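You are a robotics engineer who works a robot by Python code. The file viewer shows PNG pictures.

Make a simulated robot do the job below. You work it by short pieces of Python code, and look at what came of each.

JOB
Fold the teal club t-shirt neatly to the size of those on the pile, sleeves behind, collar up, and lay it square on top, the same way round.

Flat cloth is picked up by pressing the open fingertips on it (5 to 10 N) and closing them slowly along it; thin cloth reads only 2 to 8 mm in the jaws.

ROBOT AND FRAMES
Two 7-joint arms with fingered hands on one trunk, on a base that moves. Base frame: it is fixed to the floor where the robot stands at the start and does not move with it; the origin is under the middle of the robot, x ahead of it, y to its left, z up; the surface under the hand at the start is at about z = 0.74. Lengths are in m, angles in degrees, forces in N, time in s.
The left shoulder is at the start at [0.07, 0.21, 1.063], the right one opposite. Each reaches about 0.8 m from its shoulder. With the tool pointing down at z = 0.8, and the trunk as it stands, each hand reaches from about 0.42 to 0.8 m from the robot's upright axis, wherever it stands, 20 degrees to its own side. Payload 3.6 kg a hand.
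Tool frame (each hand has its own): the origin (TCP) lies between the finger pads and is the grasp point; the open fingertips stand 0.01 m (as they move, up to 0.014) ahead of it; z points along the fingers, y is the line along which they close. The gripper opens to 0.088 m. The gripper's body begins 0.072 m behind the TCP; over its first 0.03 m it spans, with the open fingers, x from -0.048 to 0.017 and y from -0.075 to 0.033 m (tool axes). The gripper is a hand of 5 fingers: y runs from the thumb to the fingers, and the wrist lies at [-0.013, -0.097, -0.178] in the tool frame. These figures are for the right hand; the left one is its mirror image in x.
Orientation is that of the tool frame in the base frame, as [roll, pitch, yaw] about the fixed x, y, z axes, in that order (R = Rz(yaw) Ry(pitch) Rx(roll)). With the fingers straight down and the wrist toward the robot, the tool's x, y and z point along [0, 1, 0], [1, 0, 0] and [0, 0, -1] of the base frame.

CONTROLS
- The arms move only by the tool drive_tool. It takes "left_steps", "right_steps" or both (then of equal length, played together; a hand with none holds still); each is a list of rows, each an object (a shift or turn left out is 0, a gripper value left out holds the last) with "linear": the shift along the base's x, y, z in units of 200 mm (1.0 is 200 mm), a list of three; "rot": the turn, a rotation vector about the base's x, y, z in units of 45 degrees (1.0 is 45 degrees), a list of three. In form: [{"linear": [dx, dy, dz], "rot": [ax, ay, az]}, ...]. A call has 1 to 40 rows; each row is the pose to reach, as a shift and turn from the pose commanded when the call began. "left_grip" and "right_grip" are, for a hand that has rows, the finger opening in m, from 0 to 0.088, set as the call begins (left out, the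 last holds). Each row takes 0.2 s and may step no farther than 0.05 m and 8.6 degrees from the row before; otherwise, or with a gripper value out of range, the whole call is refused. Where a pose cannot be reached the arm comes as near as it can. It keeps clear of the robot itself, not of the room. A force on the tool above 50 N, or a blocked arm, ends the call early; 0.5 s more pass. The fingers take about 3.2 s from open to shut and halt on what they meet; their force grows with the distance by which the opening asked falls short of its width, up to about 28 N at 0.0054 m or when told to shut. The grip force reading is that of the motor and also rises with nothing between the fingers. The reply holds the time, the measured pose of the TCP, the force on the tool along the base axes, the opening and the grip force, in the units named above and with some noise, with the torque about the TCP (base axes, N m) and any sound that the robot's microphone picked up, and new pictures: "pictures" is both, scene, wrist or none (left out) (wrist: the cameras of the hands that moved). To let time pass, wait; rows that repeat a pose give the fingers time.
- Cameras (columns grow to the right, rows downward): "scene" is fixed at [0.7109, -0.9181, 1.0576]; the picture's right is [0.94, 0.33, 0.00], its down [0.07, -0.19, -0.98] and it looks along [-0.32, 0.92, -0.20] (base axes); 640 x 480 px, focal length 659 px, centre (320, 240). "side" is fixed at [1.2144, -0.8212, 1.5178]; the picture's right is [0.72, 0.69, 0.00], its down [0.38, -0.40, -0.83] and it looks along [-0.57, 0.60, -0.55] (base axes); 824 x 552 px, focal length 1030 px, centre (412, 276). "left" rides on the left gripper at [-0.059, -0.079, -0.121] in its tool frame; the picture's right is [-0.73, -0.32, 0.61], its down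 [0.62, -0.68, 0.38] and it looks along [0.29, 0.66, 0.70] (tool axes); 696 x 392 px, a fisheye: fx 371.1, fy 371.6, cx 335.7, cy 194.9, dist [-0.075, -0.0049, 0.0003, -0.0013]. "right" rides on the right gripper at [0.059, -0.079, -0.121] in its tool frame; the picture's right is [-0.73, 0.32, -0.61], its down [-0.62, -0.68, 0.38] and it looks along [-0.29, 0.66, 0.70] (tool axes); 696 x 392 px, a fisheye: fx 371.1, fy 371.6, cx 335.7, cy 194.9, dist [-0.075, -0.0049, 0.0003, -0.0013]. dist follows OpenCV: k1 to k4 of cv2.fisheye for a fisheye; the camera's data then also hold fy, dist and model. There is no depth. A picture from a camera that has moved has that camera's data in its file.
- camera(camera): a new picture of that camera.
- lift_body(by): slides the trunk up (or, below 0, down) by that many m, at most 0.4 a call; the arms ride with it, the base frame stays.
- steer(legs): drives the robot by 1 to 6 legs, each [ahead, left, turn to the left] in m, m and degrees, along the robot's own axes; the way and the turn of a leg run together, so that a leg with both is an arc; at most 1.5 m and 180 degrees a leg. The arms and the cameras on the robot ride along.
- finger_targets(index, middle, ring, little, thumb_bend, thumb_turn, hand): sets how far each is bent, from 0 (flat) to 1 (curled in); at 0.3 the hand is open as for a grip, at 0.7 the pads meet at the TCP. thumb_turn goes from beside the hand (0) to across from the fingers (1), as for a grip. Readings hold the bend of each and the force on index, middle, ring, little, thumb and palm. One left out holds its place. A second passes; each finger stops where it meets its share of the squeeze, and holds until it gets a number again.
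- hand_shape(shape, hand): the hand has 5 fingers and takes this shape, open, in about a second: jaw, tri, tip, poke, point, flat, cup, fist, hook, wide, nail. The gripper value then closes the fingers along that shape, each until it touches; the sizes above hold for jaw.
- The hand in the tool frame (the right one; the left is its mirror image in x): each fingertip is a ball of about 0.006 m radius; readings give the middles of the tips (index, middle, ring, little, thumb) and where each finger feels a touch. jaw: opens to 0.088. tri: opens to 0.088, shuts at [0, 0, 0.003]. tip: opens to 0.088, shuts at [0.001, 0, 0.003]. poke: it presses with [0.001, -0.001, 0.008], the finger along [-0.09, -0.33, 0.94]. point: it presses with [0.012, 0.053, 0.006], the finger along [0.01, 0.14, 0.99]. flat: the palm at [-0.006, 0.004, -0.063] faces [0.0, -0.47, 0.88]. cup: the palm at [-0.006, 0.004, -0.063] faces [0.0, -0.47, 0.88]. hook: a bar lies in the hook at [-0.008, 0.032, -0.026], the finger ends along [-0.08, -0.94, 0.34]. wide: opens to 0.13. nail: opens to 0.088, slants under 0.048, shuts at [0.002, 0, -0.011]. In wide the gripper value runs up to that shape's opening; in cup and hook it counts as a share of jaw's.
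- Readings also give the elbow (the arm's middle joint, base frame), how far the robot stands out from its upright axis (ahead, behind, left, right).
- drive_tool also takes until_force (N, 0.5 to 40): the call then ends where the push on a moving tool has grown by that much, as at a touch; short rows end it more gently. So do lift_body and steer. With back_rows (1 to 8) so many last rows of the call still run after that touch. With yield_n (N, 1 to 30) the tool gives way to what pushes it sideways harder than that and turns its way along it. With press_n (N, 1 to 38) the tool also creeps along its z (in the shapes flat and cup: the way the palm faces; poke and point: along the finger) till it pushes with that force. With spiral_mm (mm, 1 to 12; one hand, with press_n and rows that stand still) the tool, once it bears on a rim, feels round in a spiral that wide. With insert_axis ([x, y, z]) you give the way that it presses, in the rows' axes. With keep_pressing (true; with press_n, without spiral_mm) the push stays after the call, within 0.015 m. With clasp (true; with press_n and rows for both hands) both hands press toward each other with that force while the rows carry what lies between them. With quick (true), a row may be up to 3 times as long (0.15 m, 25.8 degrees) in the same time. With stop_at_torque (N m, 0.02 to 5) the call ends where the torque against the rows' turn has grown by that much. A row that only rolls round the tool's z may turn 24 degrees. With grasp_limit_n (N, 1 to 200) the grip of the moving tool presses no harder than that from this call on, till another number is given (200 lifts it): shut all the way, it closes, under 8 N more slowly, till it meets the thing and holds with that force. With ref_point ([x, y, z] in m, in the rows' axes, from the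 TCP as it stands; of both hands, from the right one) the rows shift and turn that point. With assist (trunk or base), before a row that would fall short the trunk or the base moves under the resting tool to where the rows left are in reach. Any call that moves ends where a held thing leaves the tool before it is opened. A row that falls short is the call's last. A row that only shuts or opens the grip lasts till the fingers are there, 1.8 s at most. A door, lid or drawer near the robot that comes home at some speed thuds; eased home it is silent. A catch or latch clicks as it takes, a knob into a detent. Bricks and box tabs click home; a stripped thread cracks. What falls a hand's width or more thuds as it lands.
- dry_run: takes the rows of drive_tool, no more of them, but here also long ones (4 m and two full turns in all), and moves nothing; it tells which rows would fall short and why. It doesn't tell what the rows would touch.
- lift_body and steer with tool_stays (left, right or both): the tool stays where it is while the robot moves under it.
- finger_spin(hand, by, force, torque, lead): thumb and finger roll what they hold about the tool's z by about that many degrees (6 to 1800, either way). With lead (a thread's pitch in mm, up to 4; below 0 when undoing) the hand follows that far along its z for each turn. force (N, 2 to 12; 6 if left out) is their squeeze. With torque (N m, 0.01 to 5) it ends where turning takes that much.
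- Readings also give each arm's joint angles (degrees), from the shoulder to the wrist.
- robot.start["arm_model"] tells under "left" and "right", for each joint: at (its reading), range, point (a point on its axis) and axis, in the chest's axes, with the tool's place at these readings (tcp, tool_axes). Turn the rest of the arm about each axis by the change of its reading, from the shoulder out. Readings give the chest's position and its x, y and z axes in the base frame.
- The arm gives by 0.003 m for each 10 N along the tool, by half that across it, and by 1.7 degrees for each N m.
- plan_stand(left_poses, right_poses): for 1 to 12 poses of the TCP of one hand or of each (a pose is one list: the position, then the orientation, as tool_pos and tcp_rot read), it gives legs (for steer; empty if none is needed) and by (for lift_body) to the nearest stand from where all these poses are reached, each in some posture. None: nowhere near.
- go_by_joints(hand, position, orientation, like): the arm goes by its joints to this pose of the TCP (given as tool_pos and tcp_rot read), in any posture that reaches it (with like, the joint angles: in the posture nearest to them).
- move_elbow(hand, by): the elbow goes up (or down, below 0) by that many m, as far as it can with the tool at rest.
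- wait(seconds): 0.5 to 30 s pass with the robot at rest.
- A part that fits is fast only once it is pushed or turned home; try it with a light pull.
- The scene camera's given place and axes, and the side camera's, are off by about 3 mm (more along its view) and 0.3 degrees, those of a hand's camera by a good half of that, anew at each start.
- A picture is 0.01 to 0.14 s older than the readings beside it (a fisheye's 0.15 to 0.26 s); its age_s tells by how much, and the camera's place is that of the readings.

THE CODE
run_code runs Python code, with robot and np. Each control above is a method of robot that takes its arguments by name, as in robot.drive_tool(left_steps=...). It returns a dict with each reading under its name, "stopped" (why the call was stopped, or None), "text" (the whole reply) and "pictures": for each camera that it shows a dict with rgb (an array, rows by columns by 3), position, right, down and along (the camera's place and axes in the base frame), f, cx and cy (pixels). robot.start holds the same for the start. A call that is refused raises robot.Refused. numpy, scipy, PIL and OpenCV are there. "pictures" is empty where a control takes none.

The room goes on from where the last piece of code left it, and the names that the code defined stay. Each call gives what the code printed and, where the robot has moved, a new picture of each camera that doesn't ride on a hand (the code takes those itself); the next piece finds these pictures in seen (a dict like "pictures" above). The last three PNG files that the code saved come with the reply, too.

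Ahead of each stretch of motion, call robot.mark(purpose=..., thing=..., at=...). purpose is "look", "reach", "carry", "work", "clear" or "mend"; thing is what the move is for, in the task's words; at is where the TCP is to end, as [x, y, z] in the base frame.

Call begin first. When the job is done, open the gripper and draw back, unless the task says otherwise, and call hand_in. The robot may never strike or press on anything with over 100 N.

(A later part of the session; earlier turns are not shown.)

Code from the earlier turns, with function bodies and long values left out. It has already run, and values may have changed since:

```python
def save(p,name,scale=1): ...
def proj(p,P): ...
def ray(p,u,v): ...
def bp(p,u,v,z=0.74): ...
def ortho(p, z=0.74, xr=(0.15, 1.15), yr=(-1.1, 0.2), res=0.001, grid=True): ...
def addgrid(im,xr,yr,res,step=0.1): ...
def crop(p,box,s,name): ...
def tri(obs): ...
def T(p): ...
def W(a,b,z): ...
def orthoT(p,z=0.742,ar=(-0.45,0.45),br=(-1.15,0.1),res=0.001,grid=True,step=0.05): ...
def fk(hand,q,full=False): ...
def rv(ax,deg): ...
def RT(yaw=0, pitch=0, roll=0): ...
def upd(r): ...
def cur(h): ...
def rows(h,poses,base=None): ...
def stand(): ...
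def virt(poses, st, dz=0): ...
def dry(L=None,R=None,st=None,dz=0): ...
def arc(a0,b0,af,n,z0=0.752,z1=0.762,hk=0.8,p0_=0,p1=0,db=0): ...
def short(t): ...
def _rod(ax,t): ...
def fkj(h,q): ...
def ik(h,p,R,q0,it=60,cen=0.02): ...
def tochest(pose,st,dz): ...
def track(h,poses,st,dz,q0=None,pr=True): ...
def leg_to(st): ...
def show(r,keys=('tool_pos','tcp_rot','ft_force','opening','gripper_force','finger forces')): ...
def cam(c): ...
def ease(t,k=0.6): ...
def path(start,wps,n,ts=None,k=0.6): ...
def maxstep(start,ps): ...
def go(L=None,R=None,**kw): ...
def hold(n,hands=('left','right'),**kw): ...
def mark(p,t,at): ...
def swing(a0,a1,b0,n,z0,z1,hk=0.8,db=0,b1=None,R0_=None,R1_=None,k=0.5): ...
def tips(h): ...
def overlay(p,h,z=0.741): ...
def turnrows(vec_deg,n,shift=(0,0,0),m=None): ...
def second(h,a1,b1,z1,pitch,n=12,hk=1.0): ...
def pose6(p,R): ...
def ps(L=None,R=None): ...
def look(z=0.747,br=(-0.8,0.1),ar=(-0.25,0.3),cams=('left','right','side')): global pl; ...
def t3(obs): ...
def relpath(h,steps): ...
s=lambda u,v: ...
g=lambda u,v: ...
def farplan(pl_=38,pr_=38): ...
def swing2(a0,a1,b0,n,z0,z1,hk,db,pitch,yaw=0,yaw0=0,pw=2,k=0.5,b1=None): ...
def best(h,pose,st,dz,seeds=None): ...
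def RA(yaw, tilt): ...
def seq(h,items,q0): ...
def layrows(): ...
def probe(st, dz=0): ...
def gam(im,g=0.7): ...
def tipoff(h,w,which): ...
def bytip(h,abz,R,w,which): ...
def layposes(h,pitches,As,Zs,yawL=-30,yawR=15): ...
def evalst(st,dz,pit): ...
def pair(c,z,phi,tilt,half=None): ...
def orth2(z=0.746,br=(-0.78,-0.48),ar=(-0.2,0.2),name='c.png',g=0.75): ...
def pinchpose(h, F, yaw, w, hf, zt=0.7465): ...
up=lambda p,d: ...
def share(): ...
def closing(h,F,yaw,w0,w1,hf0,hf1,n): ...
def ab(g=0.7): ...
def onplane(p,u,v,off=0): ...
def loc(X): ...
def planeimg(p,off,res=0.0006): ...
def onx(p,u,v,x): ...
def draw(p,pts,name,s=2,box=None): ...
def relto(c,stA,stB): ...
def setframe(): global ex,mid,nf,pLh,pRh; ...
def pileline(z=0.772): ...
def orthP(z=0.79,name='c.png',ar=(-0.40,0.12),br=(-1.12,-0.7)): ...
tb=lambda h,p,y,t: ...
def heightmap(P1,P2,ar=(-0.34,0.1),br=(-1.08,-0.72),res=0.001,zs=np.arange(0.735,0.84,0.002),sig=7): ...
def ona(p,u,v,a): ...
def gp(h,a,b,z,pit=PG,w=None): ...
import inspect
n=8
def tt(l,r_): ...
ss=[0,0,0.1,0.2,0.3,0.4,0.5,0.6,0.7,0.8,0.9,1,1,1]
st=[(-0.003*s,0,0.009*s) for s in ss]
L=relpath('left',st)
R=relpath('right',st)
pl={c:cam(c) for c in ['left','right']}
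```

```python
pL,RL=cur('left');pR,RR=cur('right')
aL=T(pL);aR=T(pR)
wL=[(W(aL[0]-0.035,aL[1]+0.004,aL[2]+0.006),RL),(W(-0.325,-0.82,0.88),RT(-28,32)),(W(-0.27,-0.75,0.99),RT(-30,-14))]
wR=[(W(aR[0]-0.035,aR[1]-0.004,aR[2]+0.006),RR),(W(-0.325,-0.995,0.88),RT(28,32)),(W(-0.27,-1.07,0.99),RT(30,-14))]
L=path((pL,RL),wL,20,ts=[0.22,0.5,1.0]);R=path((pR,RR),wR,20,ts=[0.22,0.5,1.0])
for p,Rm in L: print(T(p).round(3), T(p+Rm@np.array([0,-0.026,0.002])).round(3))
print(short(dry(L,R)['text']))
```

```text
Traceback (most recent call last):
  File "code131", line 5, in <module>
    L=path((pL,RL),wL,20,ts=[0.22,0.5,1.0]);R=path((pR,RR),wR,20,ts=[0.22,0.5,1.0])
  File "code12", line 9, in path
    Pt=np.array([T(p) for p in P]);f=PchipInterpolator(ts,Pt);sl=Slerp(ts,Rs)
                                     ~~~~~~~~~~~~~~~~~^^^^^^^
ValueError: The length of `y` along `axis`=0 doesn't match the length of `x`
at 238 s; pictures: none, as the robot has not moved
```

```python
L=path((pL,RL),wL,20,ts=[0,0.22,0.5,1.0]);R=path((pR,RR),wR,20,ts=[0,0.22,0.5,1.0])
for p,Rm in L: print(T(p).round(3), T(p+Rm@np.array([0,-0.026,0.002])).round(3))
print(short(dry(L,R)['text']))
```

```text
[-0.287 -0.853  0.812] [-0.301 -0.846  0.791]
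[-0.294 -0.853  0.812] [-0.308 -0.846  0.791]
[-0.301 -0.852  0.813] [-0.315 -0.845  0.792]
[-0.308 -0.851  0.814] [-0.323 -0.844  0.794]
[-0.315 -0.85   0.816] [-0.329 -0.843  0.796]
[-0.318 -0.848  0.819] [-0.333 -0.841  0.799]
[-0.321 -0.844  0.829] [-0.336 -0.836  0.81 ]
[-0.323 -0.837  0.845] [-0.34  -0.828  0.827]
[-0.324 -0.828  0.863] [-0.342 -0.819  0.846]
[-0.325 -0.82   0.88 ] [-0.344 -0.81   0.865]
[-0.324 -0.812  0.895] [-0.344 -0.801  0.882]
[-0.321 -0.804  0.909] [-0.341 -0.792  0.899]
[-0.316 -0.795  0.923] [-0.337 -0.783  0.915]
[-0.309 -0.787  0.937] [-0.331 -0.775  0.931]
[-0.302 -0.779  0.949] [-0.325 -0.766  0.945]
[-0.295 -0.771  0.96 ] [-0.317 -0.759  0.959]
[-0.287 -0.765  0.97 ] [-0.31  -0.752  0.97 ]
[-0.28  -0.759  0.978] [-0.303 -0.746  0.98 ]
[-0.275 -0.754  0.985] [-0.297 -0.741  0.988]
[-0.27 -0.75  0.99] [-0.292 -0.737  0.994]
every row is in reach
at 238 s; pictures: scene, side
```

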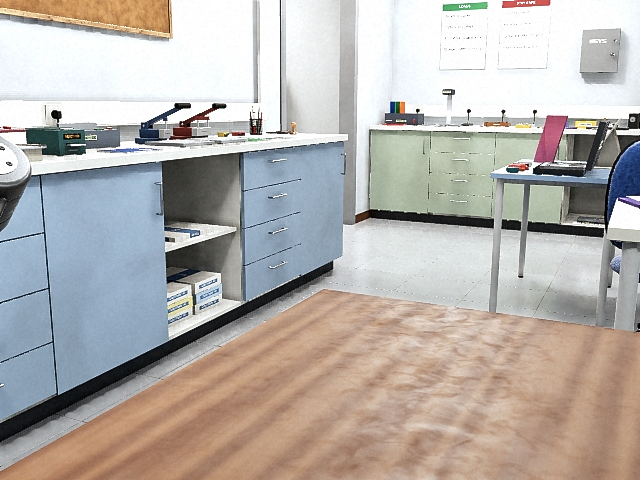

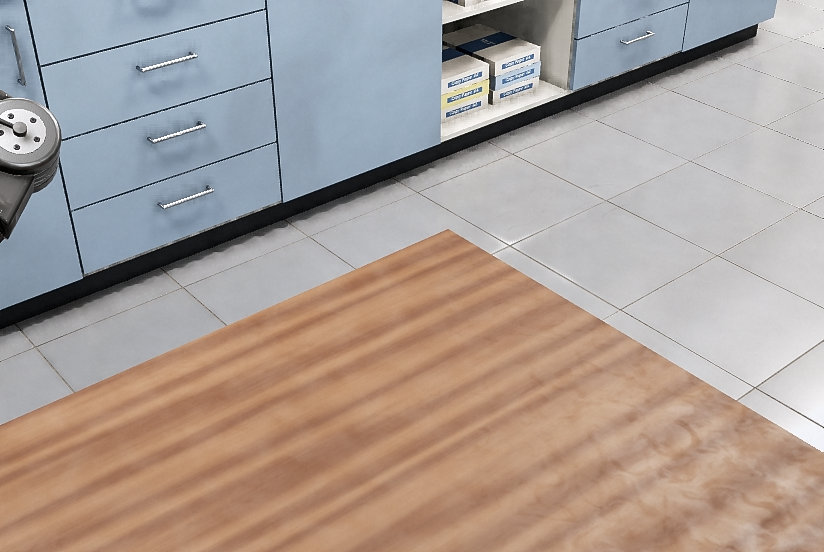

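```python
mark('clear','teal club t-shirt', W(-0.27,-0.75,0.99))
r=go(L,R)
pl={c:cam(c) for c in ['left','right']}
ab(0.7);orthP(0.80)
```

```text
t 242.8 stopped None stand [-0.817 -0.894] 1.0 chest z 1.1287
left T [-0.2698 -0.7506  0.9902] rot [  5.   13.4 -30.2] F [-1.0, 0.7, 0.2] op 0.0403 gf 0.1 ff [0.1, 0.0, 0.0, 0.0, 0.0, 0.0] q [ 109.   39. -106.   96.   95.  -64.   25.]
right T [-0.2706 -1.0699  0.9903] rot [-1.6 13.9 29.9] F [-0.1, 0.7, -0.1] op 0.0409 gf 0.0 ff [0.1, 0.0, 0.1, 0.1, 0.1, 0.0] q [ 120.   46. -120.   99.  102.  -58.   19.]
at 243 s; pictures: scene, side, a.png, b.png, c.png
```

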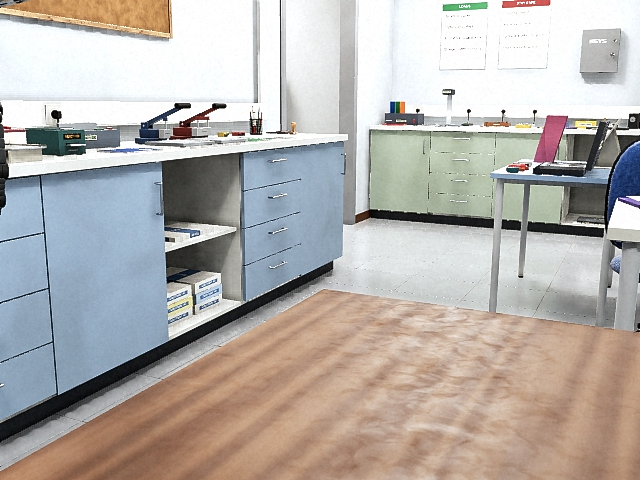

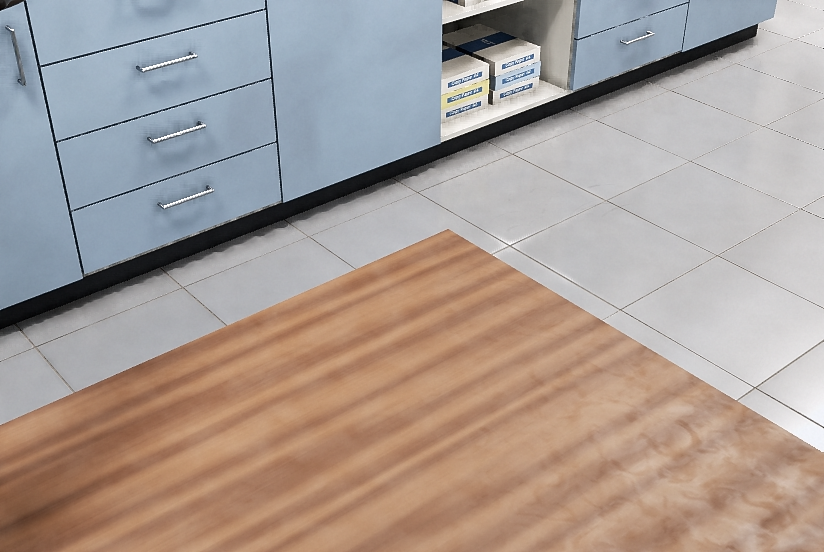

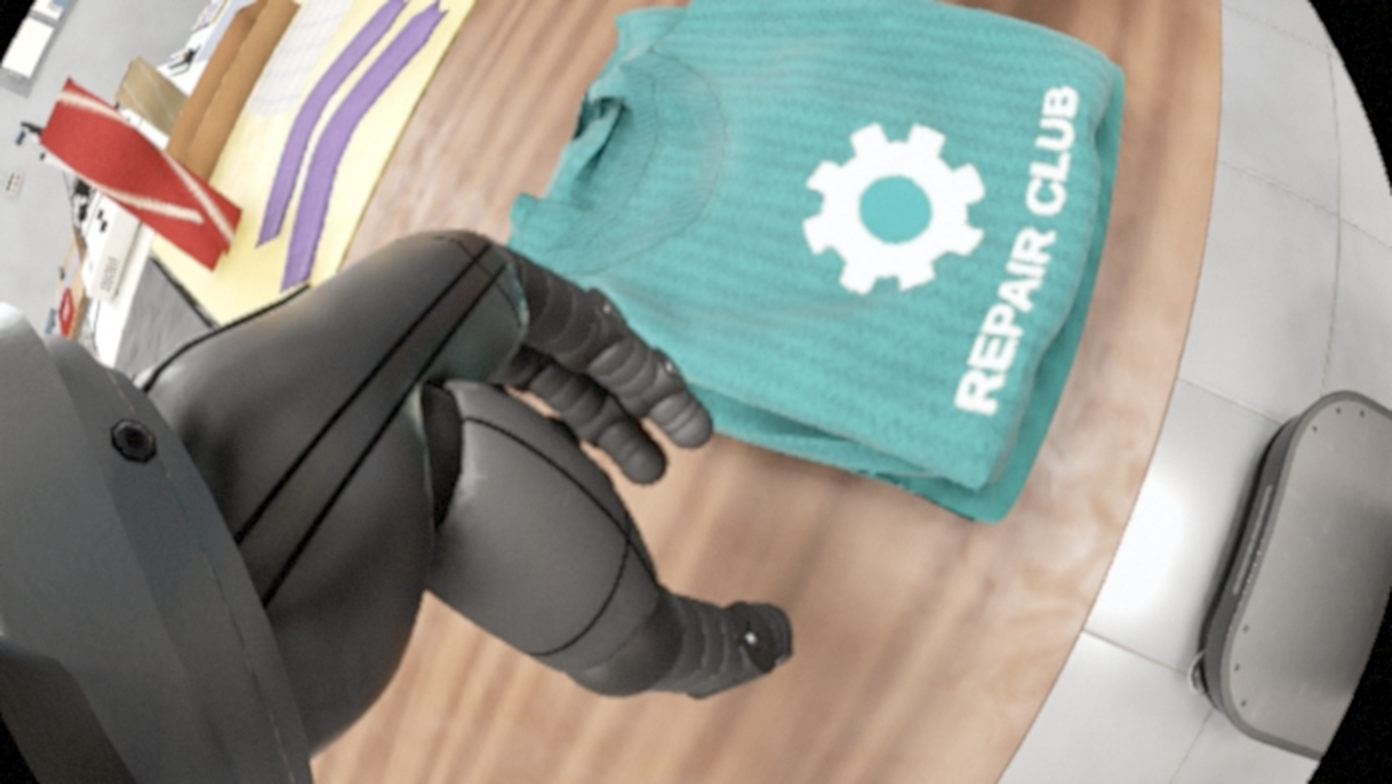

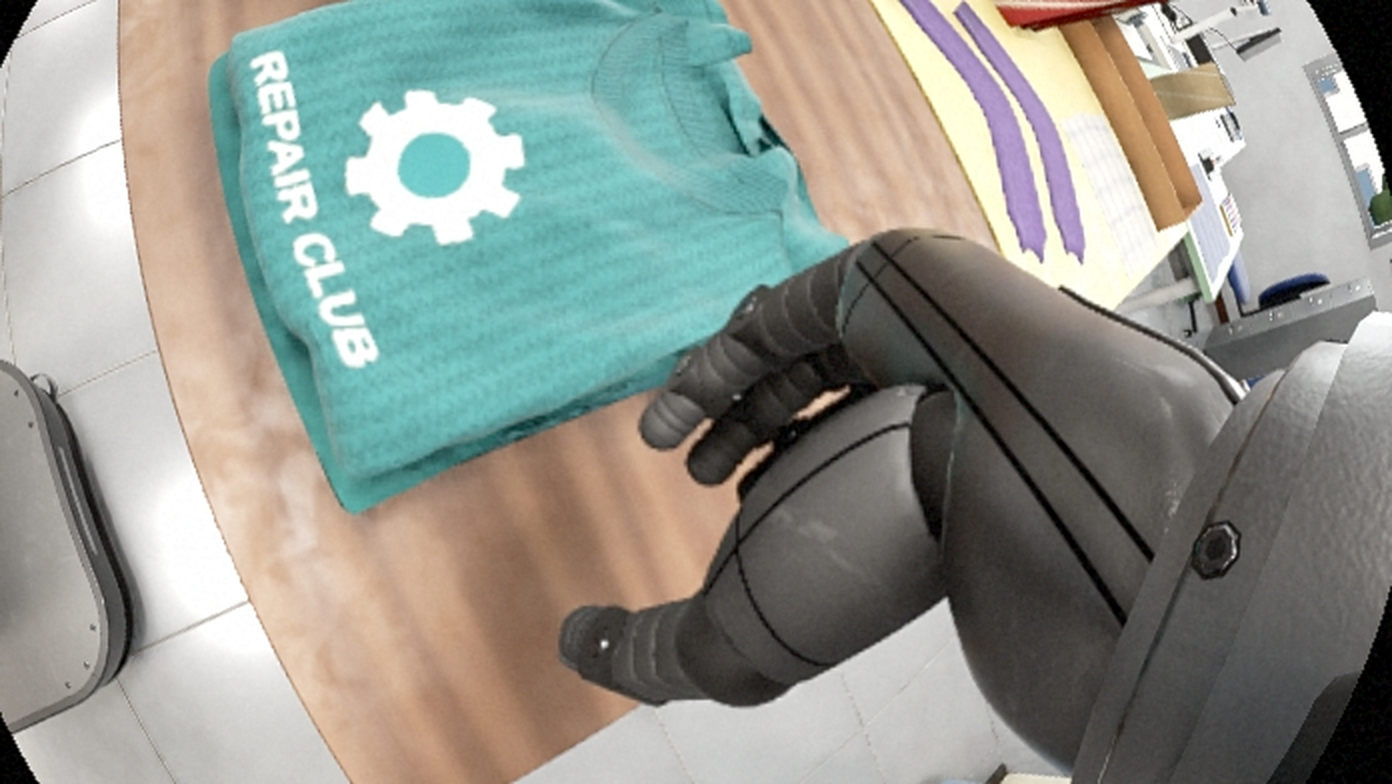

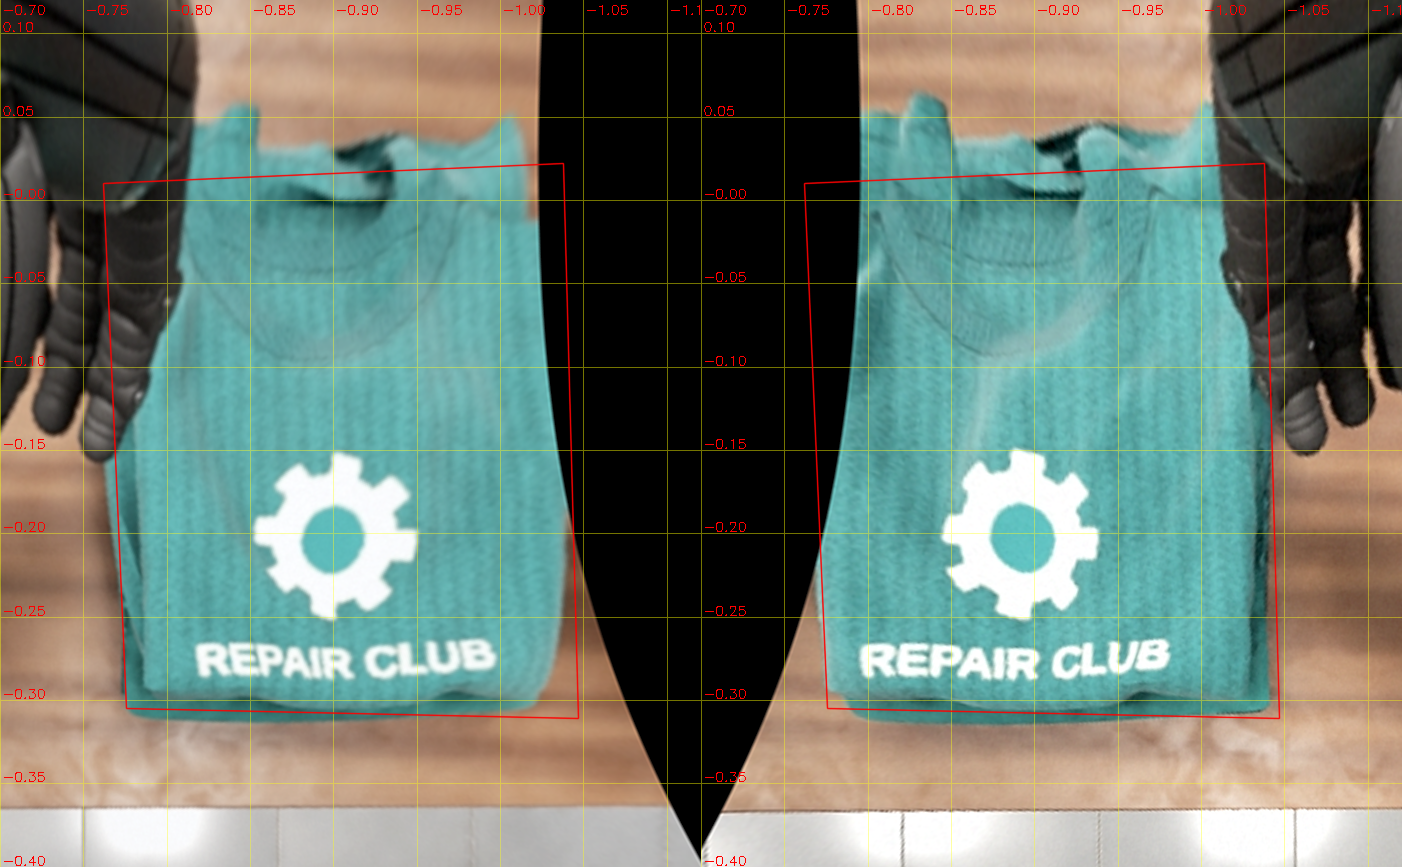

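```python
from PIL import Image
def avg(c,n=6):
    ps=[cam(c) for i in range(n)]
    p=dict(ps[-1]);p['rgb']=np.mean([q['rgb'].astype(float) for q in ps],0).astype(np.uint8);return p
pl={c:avg(c) for c in ['left','right']}
Image.fromarray(gam(pl['left']['rgb'],0.8)).crop((230,0,410,160)).resize((1080,960),Image.BICUBIC).rotate(-90,expand=True).save('a.png')
Image.fromarray(gam(pl['right']['rgb'],0.9)).crop((270,0,450,160)).resize((1080,960),Image.BICUBIC).rotate(90,expand=True).save('b.png')
print('logo',tt((895,209),(434,166)))
print('left tab',tt((520,198),(748,40)))
print('right tab',tt((618,14),(848,240)))
print('right collar tip',tt((652,50),(780,210)))
print('collar front', tt((724,140),(592,85)))
print('near left corner',tt((985,484),(235,38)))
print('near right corner',tt((1115,75),(350,475)))
```

```text
logo (array([-0.206 , -0.897 ,  0.8058]), array([0.0007, 0.0007]))
left tab (array([ 0.0367, -0.8474,  0.8163]), array([0.0028, 0.0028]))
right tab (array([ 0.0444, -1.0043,  0.8079]), array([0.0034, 0.0034]))
right collar tip (array([-0.0056, -0.9726,  0.8085]), array([0.0036, 0.0036]))
collar front (array([-0.1318, -0.8929,  0.8552]), array([0.0002, 0.0002]))
near left corner (array([-0.2954, -0.7893,  0.8136]), array([0.0011, 0.0011]))
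near right corner (array([-0.2969, -1.0238,  0.7866]), array([0.0016, 0.0016]))
at 243 s; pictures: a.png, b.png
```

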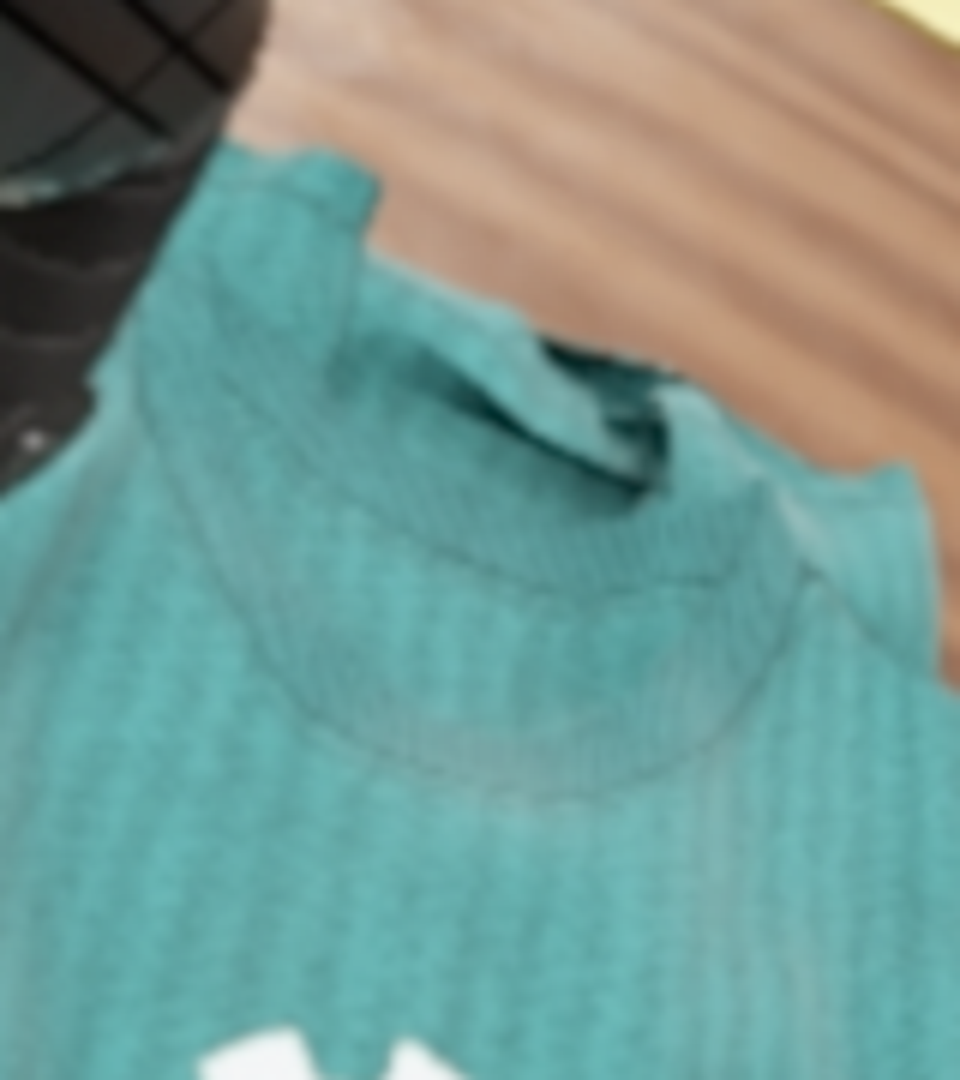

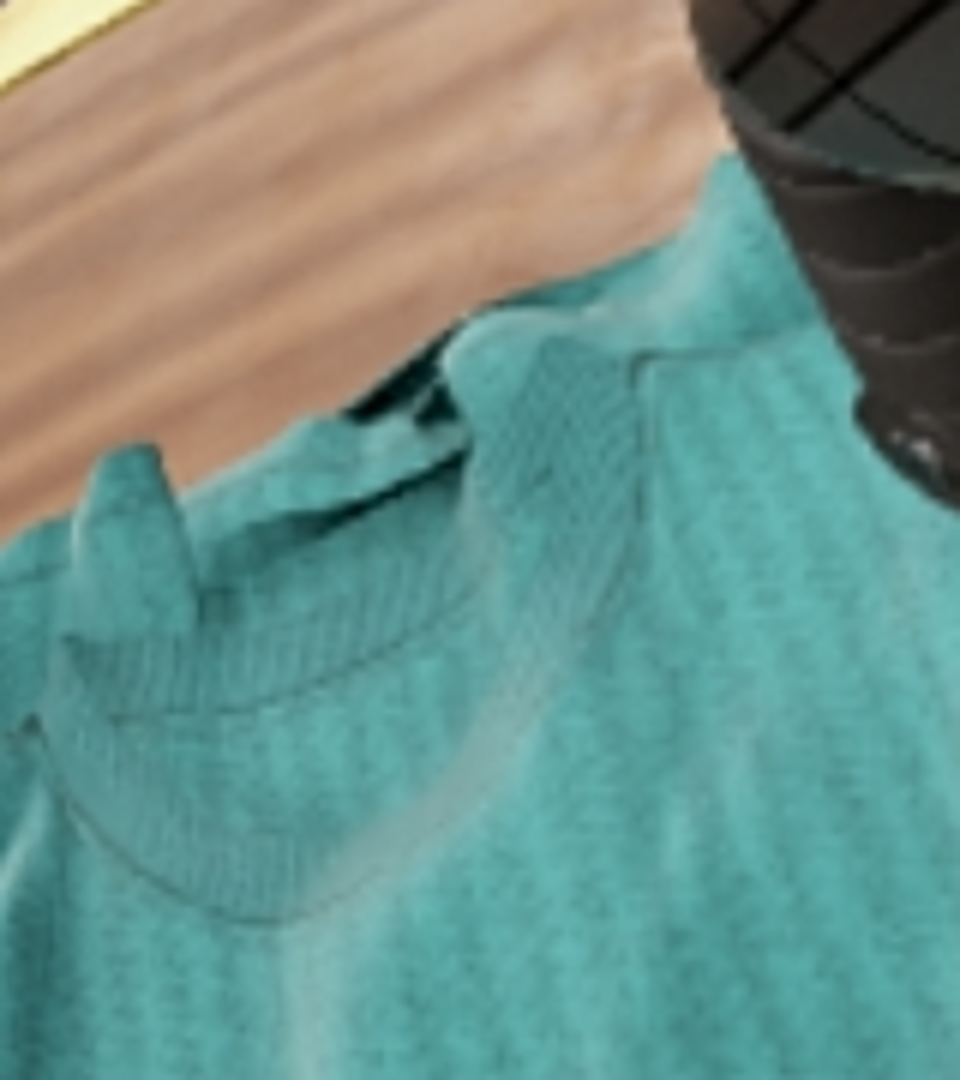

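```python
import types
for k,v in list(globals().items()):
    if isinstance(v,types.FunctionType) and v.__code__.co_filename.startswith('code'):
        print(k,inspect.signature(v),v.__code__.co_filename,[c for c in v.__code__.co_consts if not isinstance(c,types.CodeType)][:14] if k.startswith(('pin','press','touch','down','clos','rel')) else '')
orthP(0.808,ar=(-0.16,0.10),br=(-1.07,-0.73))
```

```text
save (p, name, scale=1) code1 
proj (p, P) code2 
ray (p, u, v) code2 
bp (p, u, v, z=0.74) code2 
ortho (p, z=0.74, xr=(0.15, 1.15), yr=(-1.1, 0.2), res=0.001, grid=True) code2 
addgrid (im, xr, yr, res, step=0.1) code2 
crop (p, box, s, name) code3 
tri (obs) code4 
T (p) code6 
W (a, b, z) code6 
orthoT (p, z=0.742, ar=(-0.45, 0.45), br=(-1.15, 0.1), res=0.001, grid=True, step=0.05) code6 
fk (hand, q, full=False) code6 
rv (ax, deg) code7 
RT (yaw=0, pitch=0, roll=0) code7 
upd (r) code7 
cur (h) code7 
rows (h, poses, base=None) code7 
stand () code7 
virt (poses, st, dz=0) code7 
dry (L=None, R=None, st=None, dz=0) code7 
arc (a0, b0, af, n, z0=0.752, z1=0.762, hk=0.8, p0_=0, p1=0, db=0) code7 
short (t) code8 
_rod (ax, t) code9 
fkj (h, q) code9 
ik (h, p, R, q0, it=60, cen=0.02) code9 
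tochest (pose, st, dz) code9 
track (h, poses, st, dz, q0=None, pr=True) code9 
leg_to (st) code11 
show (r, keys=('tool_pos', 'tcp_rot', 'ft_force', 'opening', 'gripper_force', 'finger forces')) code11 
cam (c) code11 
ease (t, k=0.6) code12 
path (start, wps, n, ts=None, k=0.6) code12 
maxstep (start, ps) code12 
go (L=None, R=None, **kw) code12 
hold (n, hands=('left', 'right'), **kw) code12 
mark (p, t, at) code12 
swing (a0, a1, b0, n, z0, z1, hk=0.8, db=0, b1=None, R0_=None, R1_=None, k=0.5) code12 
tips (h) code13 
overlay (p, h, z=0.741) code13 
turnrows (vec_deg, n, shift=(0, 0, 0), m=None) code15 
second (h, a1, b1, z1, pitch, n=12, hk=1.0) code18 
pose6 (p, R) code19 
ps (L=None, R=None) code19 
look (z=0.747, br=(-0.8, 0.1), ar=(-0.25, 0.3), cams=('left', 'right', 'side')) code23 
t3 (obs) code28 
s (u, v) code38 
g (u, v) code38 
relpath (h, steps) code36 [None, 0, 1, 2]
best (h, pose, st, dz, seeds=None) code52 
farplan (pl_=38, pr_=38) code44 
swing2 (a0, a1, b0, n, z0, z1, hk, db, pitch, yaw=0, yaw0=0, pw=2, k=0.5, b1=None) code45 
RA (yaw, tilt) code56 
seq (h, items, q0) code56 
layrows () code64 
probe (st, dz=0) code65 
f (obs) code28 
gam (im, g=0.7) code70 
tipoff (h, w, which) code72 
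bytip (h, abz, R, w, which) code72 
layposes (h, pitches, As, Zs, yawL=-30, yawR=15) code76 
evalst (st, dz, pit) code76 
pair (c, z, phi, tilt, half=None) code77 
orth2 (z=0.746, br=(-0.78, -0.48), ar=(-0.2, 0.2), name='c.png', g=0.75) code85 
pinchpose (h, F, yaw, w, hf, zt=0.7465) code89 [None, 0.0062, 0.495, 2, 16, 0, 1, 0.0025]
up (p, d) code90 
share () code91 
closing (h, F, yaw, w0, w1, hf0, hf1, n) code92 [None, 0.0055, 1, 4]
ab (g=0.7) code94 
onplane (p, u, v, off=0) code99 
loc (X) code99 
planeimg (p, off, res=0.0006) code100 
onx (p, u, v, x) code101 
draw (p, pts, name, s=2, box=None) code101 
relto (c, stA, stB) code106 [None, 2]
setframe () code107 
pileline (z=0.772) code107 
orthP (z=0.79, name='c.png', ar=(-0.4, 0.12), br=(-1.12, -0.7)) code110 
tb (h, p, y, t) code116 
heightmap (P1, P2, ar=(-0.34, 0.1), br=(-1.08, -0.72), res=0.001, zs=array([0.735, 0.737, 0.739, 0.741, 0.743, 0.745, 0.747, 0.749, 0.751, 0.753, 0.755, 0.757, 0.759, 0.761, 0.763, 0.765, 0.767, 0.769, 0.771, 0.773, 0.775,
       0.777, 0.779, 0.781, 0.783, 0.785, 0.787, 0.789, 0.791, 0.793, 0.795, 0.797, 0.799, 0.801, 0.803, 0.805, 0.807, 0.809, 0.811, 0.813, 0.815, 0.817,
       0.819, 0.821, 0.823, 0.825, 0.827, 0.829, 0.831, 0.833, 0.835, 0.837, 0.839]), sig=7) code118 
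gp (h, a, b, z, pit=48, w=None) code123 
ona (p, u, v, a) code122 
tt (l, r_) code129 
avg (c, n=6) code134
at 243 s; pictures: c.png
```

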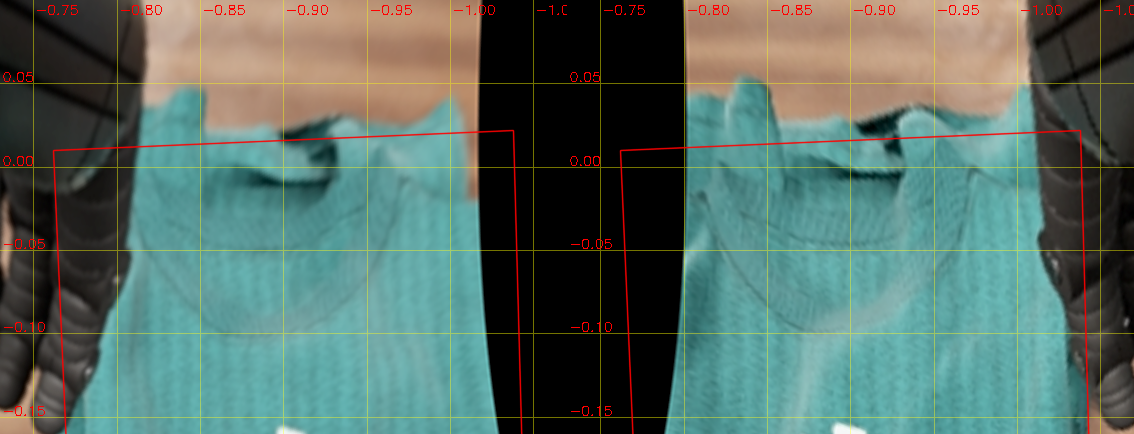

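```python
out=heightmap(pl['left'],pl['right'])
print(type(out), getattr(out,'shape',None))
Image.fromarray(gam(pl['left']['rgb'],0.9)).crop((320,160,540,280)).resize((1320,720),Image.BICUBIC).save('a.png')
Image.fromarray(gam(pl['right']['rgb'],0.9)).crop((150,140,370,270)).resize((1320,780),Image.BICUBIC).save('b.png')
```

```text
<class 'tuple'> None
at 243 s; pictures: a.png, b.png
```

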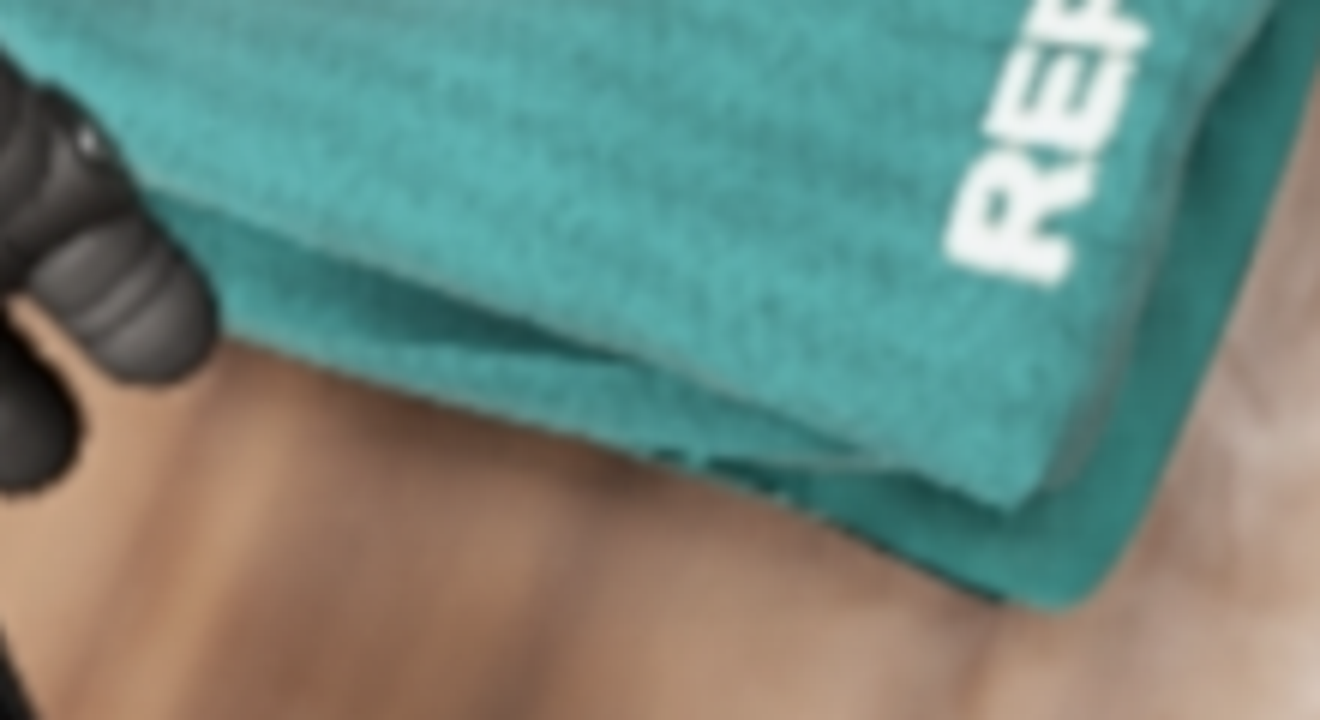

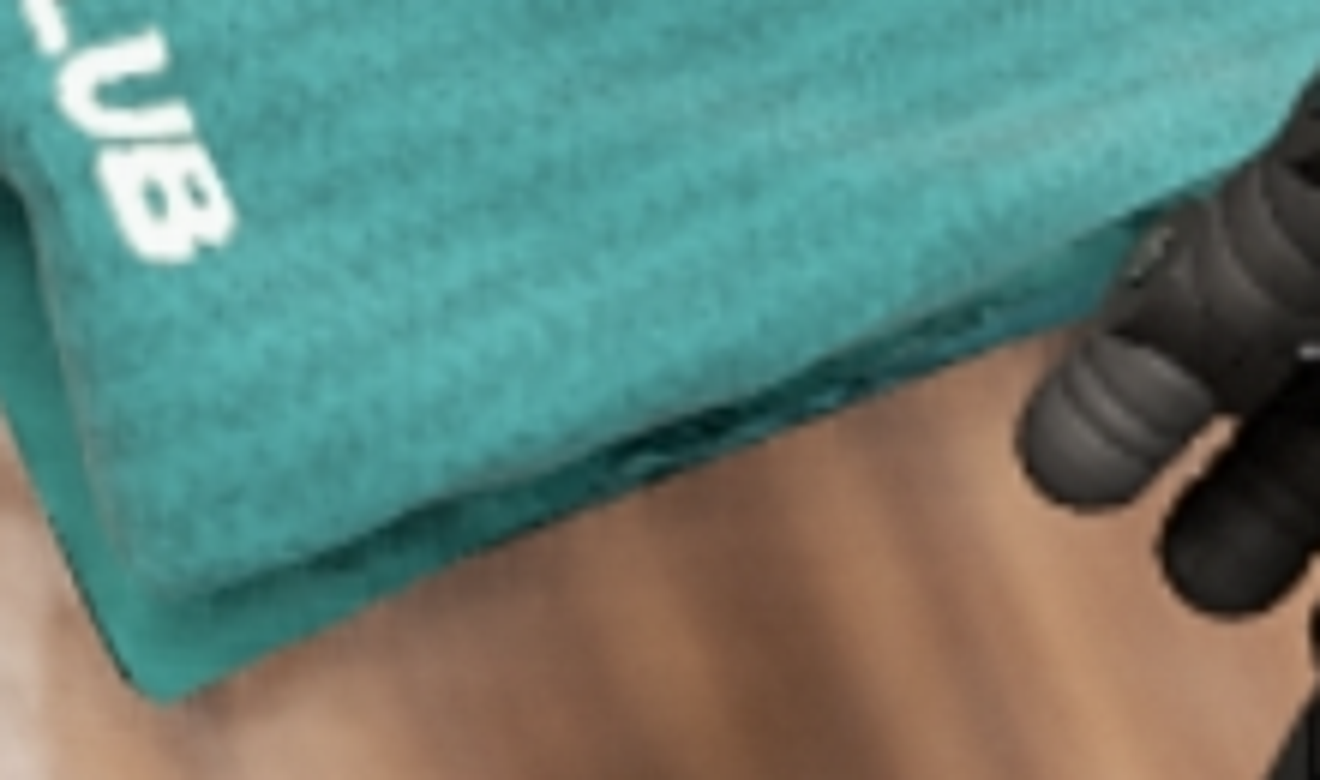

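```python
print([getattr(o,'shape',o) for o in out])
H=out[0]
for a in np.arange(0.04,-0.31,-0.03):
    i=int(round((0.1-a)/0.001))
    print('%.2f'%a,' '.join('%.3f'%np.median(H[i-5:i+5,int(round((-0.72-b)/0.001))-5:int(round((-0.72-b)/0.001))+5]) for b in np.arange(-0.78,-1.03,-0.02)))
def st_of(r=None): return stand()
print(stand())
for yaw,pit in [(15,0),(30,10),(60,30),(75,30),(60,45),(80,20)]:
    Lp=[(W(-0.06,-0.79,0.84),RT(-yaw,pit)),(W(-0.06,-0.79,0.80),RT(-yaw,pit)),(W(-0.02,-0.79,0.84),RT(-yaw,pit))]
    Rp=[(W(-0.06,-1.01,0.84),RT(yaw,pit)),(W(-0.06,-1.01,0.80),RT(yaw,pit)),(W(-0.02,-1.01,0.84),RT(yaw,pit))]
    print(yaw,pit,short(dry(Lp,Rp)['text'])[:600])
```

```text
[(441, 361), (441, 361)]
0.04 0.791 0.827 0.827 0.757 0.809 0.775 0.767 0.811 0.773 0.795 0.803 0.819 0.819
0.01 0.755 0.823 0.823 0.801 0.799 0.789 0.829 0.811 0.809 0.749 0.791 0.815 0.815
-0.02 0.793 0.819 0.819 0.751 0.763 0.759 0.759 0.763 0.809 0.805 0.803 0.811 0.811
-0.05 0.815 0.815 0.817 0.797 0.795 0.793 0.777 0.807 0.741 0.803 0.785 0.813 0.813
-0.08 0.803 0.765 0.807 0.771 0.745 0.743 0.821 0.743 0.745 0.763 0.815 0.743 0.799
-0.11 0.801 0.801 0.833 0.803 0.803 0.783 0.763 0.783 0.785 0.743 0.745 0.761 0.799
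-0.14 0.735 0.765 0.837 0.805 0.831 0.799 0.815 0.815 0.817 0.825 0.809 0.777 0.813
-0.17 0.741 0.791 0.783 0.805 0.813 0.815 0.815 0.813 0.815 0.823 0.807 0.759 0.807
-0.20 0.749 0.811 0.823 0.809 0.809 0.811 0.809 0.809 0.813 0.809 0.823 0.811 0.811
-0.23 0.805 0.749 0.822 0.819 0.815 0.809 0.805 0.809 0.811 0.809 0.809 0.809 0.813
-0.26 0.809 0.823 0.821 0.819 0.815 0.811 0.805 0.807 0.813 0.813 0.813 0.745 0.809
-0.29 0.815 0.819 0.825 0.825 0.819 0.815 0.811 0.811 0.813 0.817 0.819 0.819 0.805
(array([-0.204, -0.705,  0.   ]), -5.7)
15 0 left hand would fall short: row 1, 2, 3 (row 1: the arm is stretched; short by 0.015 m and 1.0 degrees | right hand would fall short: row 2, 3 (row 2: the arm is stretched; short by 0.037 m and 0.0 degrees
30 10 left hand would fall short: row 2, 3 (row 2: the arm is stretched; short by 0.03 m and 0.0 degrees | right hand would fall short: row 3 (row 3: the arm is stretched; short by 0.055 m and 0.0 degrees
60 30 left hand would fall short: row 1, 2, 3 (row 1: the arm is stretched; short by 0.036 m and 7.0 degrees | right hand would fall short: row 1, 2, 3 (row 1: the arm is stretched; short by 0.031 m and 6.0 degrees
75 30 left hand would fall short: row 1, 2, 3 (row 1: the arm is stretched; short by 0.066 m and 16.0 degrees | right hand would fall short: row 1, 2, 3 (row 1: the arm is stretched; short by 0.063 m and 15.0 degrees
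60 45 left hand would fall short: row 1, 2, 3 (row 1: the arm is stretched; short by 0.036 m and 9.0 degrees | right hand would fall short: row 1, 2, 3 (row 1: the arm is stretched; short by 0.033 m and 8.0 degrees
80 20 left hand would fall short: row 1, 2, 3 (row 1: the arm is stretched; short by 0.076 m and 17.0 degrees | right hand would fall short: row 1, 2, 3 (row 1: the arm is stretched; short by 0.072 m and 17.0 degrees
at 243 s; pictures: scene, side
```

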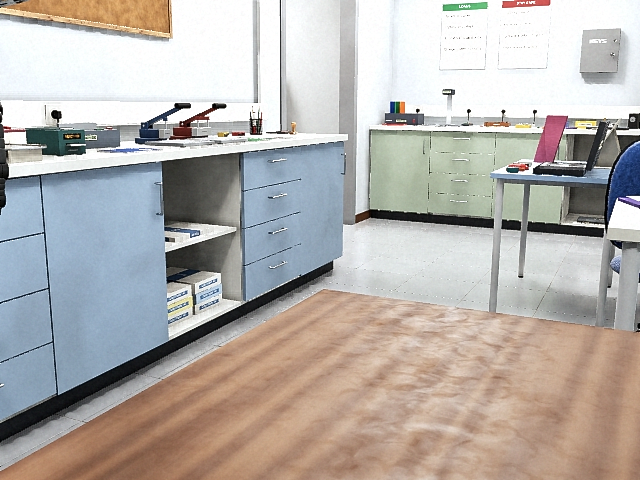

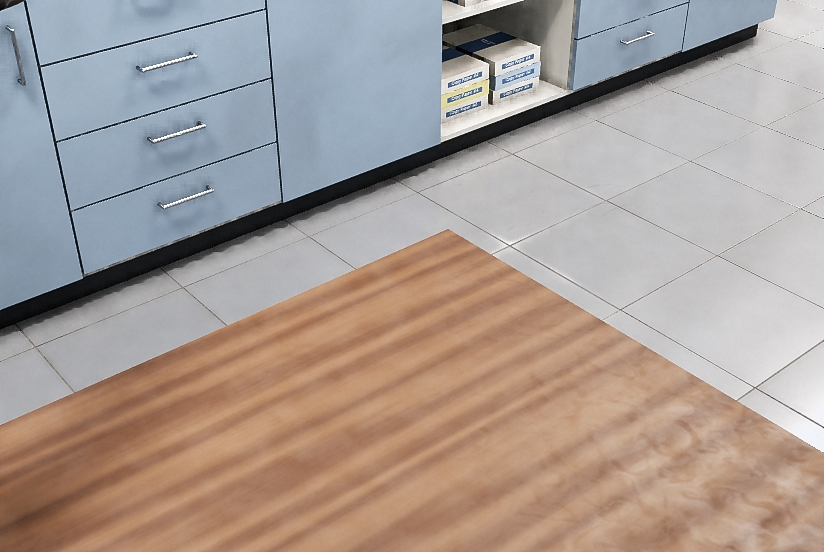

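```python
print({k:v for k,v in r.items() if k not in ('pictures','text','left','right')})
print(r['text'][-1200:])
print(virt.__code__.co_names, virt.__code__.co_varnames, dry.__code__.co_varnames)
for sa in [-0.72,-0.68]:
  for yaw,pit in [(60,25),(75,25),(85,25)]:
    Lp=[(W(-0.15,-0.76,0.92),RT(-yaw*0.7,10)),(W(-0.07,-0.77,0.84),RT(-yaw,pit)),(W(-0.07,-0.79,0.80),RT(-yaw,pit)),(W(-0.03,-0.79,0.83),RT(-yaw,pit))]
    Rp=[(W(-0.15,-1.05,0.92),RT(yaw*0.7,10)),(W(-0.07,-1.03,0.84),RT(yaw,pit)),(W(-0.07,-1.01,0.80),RT(yaw,pit)),(W(-0.03,-1.01,0.83),RT(yaw,pit))]
    try: print(sa,yaw,pit,short(dry(Lp,Rp,st=(sa,-0.894,1))['text'])[:600])
    except Exception as e: print(repr(e))
```

```text
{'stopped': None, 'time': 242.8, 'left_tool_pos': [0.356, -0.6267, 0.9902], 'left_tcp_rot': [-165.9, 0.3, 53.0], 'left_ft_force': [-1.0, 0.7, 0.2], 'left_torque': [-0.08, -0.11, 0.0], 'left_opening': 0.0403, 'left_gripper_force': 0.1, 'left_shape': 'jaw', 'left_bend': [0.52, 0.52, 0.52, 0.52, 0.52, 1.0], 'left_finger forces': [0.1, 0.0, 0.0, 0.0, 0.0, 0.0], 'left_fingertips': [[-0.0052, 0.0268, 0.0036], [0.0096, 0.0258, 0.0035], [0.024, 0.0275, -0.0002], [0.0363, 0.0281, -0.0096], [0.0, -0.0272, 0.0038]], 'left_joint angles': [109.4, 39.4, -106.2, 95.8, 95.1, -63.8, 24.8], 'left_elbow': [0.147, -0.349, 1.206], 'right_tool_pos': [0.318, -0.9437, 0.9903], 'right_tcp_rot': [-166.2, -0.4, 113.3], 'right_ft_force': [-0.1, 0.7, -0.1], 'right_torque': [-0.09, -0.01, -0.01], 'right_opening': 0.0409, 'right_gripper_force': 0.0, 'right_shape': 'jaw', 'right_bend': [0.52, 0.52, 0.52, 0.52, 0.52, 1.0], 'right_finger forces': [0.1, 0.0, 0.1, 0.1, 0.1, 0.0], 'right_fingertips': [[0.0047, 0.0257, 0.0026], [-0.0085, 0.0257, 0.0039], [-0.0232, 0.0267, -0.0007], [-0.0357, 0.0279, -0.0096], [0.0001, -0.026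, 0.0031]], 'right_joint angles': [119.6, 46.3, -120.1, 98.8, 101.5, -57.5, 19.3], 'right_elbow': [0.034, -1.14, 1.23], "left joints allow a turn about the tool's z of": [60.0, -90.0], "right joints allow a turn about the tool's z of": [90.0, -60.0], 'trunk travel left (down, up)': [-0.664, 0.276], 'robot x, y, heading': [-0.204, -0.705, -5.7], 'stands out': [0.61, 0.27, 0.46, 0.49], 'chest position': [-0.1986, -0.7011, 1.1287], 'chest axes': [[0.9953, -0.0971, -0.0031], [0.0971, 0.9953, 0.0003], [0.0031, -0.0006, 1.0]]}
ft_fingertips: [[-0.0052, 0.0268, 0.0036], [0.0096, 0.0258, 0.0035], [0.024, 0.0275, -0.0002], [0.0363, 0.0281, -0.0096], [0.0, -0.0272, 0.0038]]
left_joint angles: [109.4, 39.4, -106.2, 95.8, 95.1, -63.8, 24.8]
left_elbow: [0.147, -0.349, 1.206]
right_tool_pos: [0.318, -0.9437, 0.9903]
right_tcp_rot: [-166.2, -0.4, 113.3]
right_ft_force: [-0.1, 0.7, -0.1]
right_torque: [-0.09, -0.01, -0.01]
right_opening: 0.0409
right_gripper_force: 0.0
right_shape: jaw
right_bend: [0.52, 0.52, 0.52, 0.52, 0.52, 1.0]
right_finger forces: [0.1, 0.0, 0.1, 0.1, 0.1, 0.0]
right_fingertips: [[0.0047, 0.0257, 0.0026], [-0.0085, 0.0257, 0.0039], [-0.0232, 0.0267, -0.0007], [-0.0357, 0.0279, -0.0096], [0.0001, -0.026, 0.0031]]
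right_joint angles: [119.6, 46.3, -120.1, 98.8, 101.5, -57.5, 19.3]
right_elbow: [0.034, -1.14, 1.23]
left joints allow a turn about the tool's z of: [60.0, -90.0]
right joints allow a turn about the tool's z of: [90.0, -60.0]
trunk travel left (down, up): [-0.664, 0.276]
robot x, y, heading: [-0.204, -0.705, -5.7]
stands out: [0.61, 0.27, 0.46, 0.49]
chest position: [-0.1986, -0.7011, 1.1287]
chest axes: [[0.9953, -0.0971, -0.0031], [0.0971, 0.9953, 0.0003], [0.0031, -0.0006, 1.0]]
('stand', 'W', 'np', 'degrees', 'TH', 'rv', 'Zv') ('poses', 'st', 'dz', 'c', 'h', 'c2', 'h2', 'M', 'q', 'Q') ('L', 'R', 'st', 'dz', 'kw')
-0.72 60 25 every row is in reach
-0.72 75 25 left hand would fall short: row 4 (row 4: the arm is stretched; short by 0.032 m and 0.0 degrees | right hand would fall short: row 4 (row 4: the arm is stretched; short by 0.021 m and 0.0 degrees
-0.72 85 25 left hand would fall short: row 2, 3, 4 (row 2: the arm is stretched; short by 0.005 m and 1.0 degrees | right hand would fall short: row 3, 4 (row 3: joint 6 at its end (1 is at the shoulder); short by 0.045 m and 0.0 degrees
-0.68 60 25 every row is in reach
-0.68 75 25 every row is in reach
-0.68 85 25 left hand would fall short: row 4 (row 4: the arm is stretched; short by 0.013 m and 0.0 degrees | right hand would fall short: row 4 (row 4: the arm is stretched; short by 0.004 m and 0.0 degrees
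at 243 s; pictures: scene, side
```

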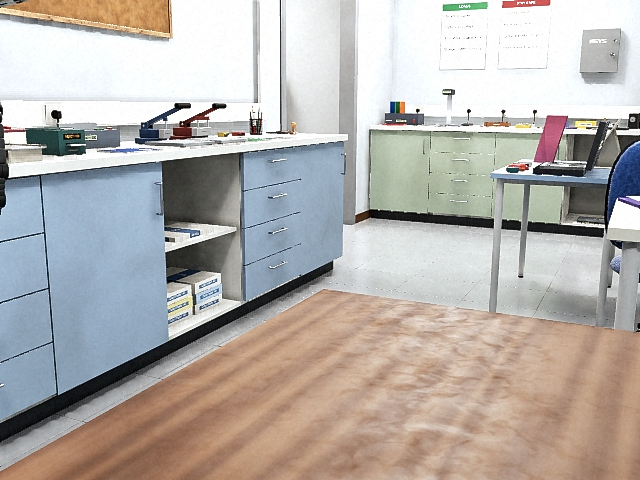

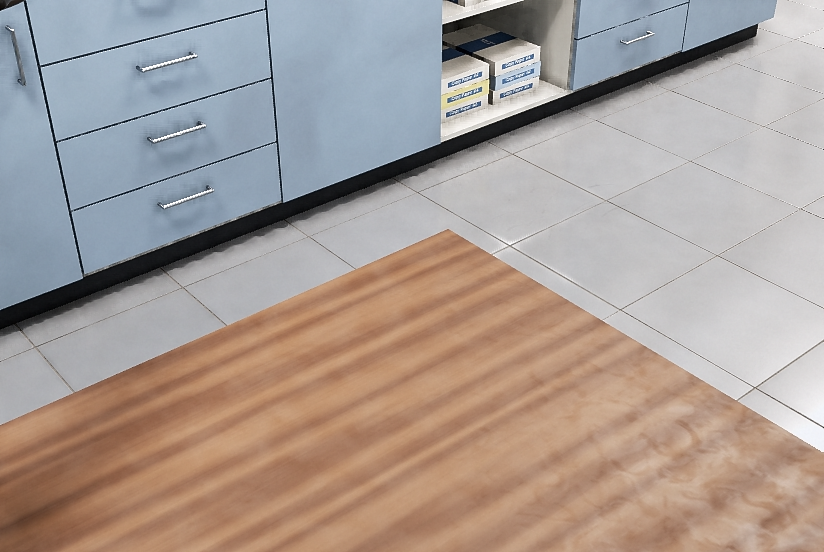

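```python
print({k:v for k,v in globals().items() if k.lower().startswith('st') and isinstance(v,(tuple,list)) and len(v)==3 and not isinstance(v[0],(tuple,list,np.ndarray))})
for z in [0.1,0.2,0.3]:
    print(z,T(bp(pl['left'],1205/2,620/2,z)).round(3),T(bp(pl['left'],1290/2,415/2,z)).round(3),T(bp(pl['right'],133/2,620/2,z)).round(3),T(bp(pl['right'],50/2,400/2,z)).round(3))
print(leg_to((-0.68,-0.896,1)))
```

```text
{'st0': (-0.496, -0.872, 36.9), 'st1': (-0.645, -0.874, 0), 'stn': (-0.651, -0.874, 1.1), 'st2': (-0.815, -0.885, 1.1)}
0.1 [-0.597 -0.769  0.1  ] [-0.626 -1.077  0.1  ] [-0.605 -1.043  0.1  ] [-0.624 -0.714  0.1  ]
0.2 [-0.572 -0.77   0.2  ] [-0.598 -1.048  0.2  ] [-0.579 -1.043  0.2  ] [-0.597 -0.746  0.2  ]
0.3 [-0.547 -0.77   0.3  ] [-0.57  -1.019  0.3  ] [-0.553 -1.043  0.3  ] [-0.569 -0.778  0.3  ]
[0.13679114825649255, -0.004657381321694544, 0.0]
at 243 s; pictures: none, as the robot has not moved
```

```python
mark('reach','teal club t-shirt, shoulders', W(-0.07,-0.79,0.805))
r=upd(robot.steer(legs=[[0.15,-0.004,0.0]]))
show(r)
pl={c:avg(c,4) for c in ['left','right']}
ab(0.8);orthP(0.805)
```

```text
t 244.8 stopped None stand [-0.666 -0.89 ] 1.0 chest z 1.1286
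left T [-0.1192 -0.7509  0.9888] rot [  5.1  13.5 -30.1] F [-1.2, 0.4, 0.7] op 0.0403 gf 0.1 ff [0.1, 0.0, 0.0, 0.0, 0.0, 0.1] q [ 109.   39. -106.   96.   95.  -64.   25.]
right T [-0.1189 -1.07    0.9889] rot [-1.6 14.1 30. ] F [-0.2, 0.7, 0.2] op 0.0409 gf 0.0 ff [0.0, 0.0, 0.1, 0.1, 0.0, 0.0] q [ 120.   46. -120.   98.  102.  -58.   19.]
at 245 s; pictures: scene, side, a.png, b.png, c.png
```

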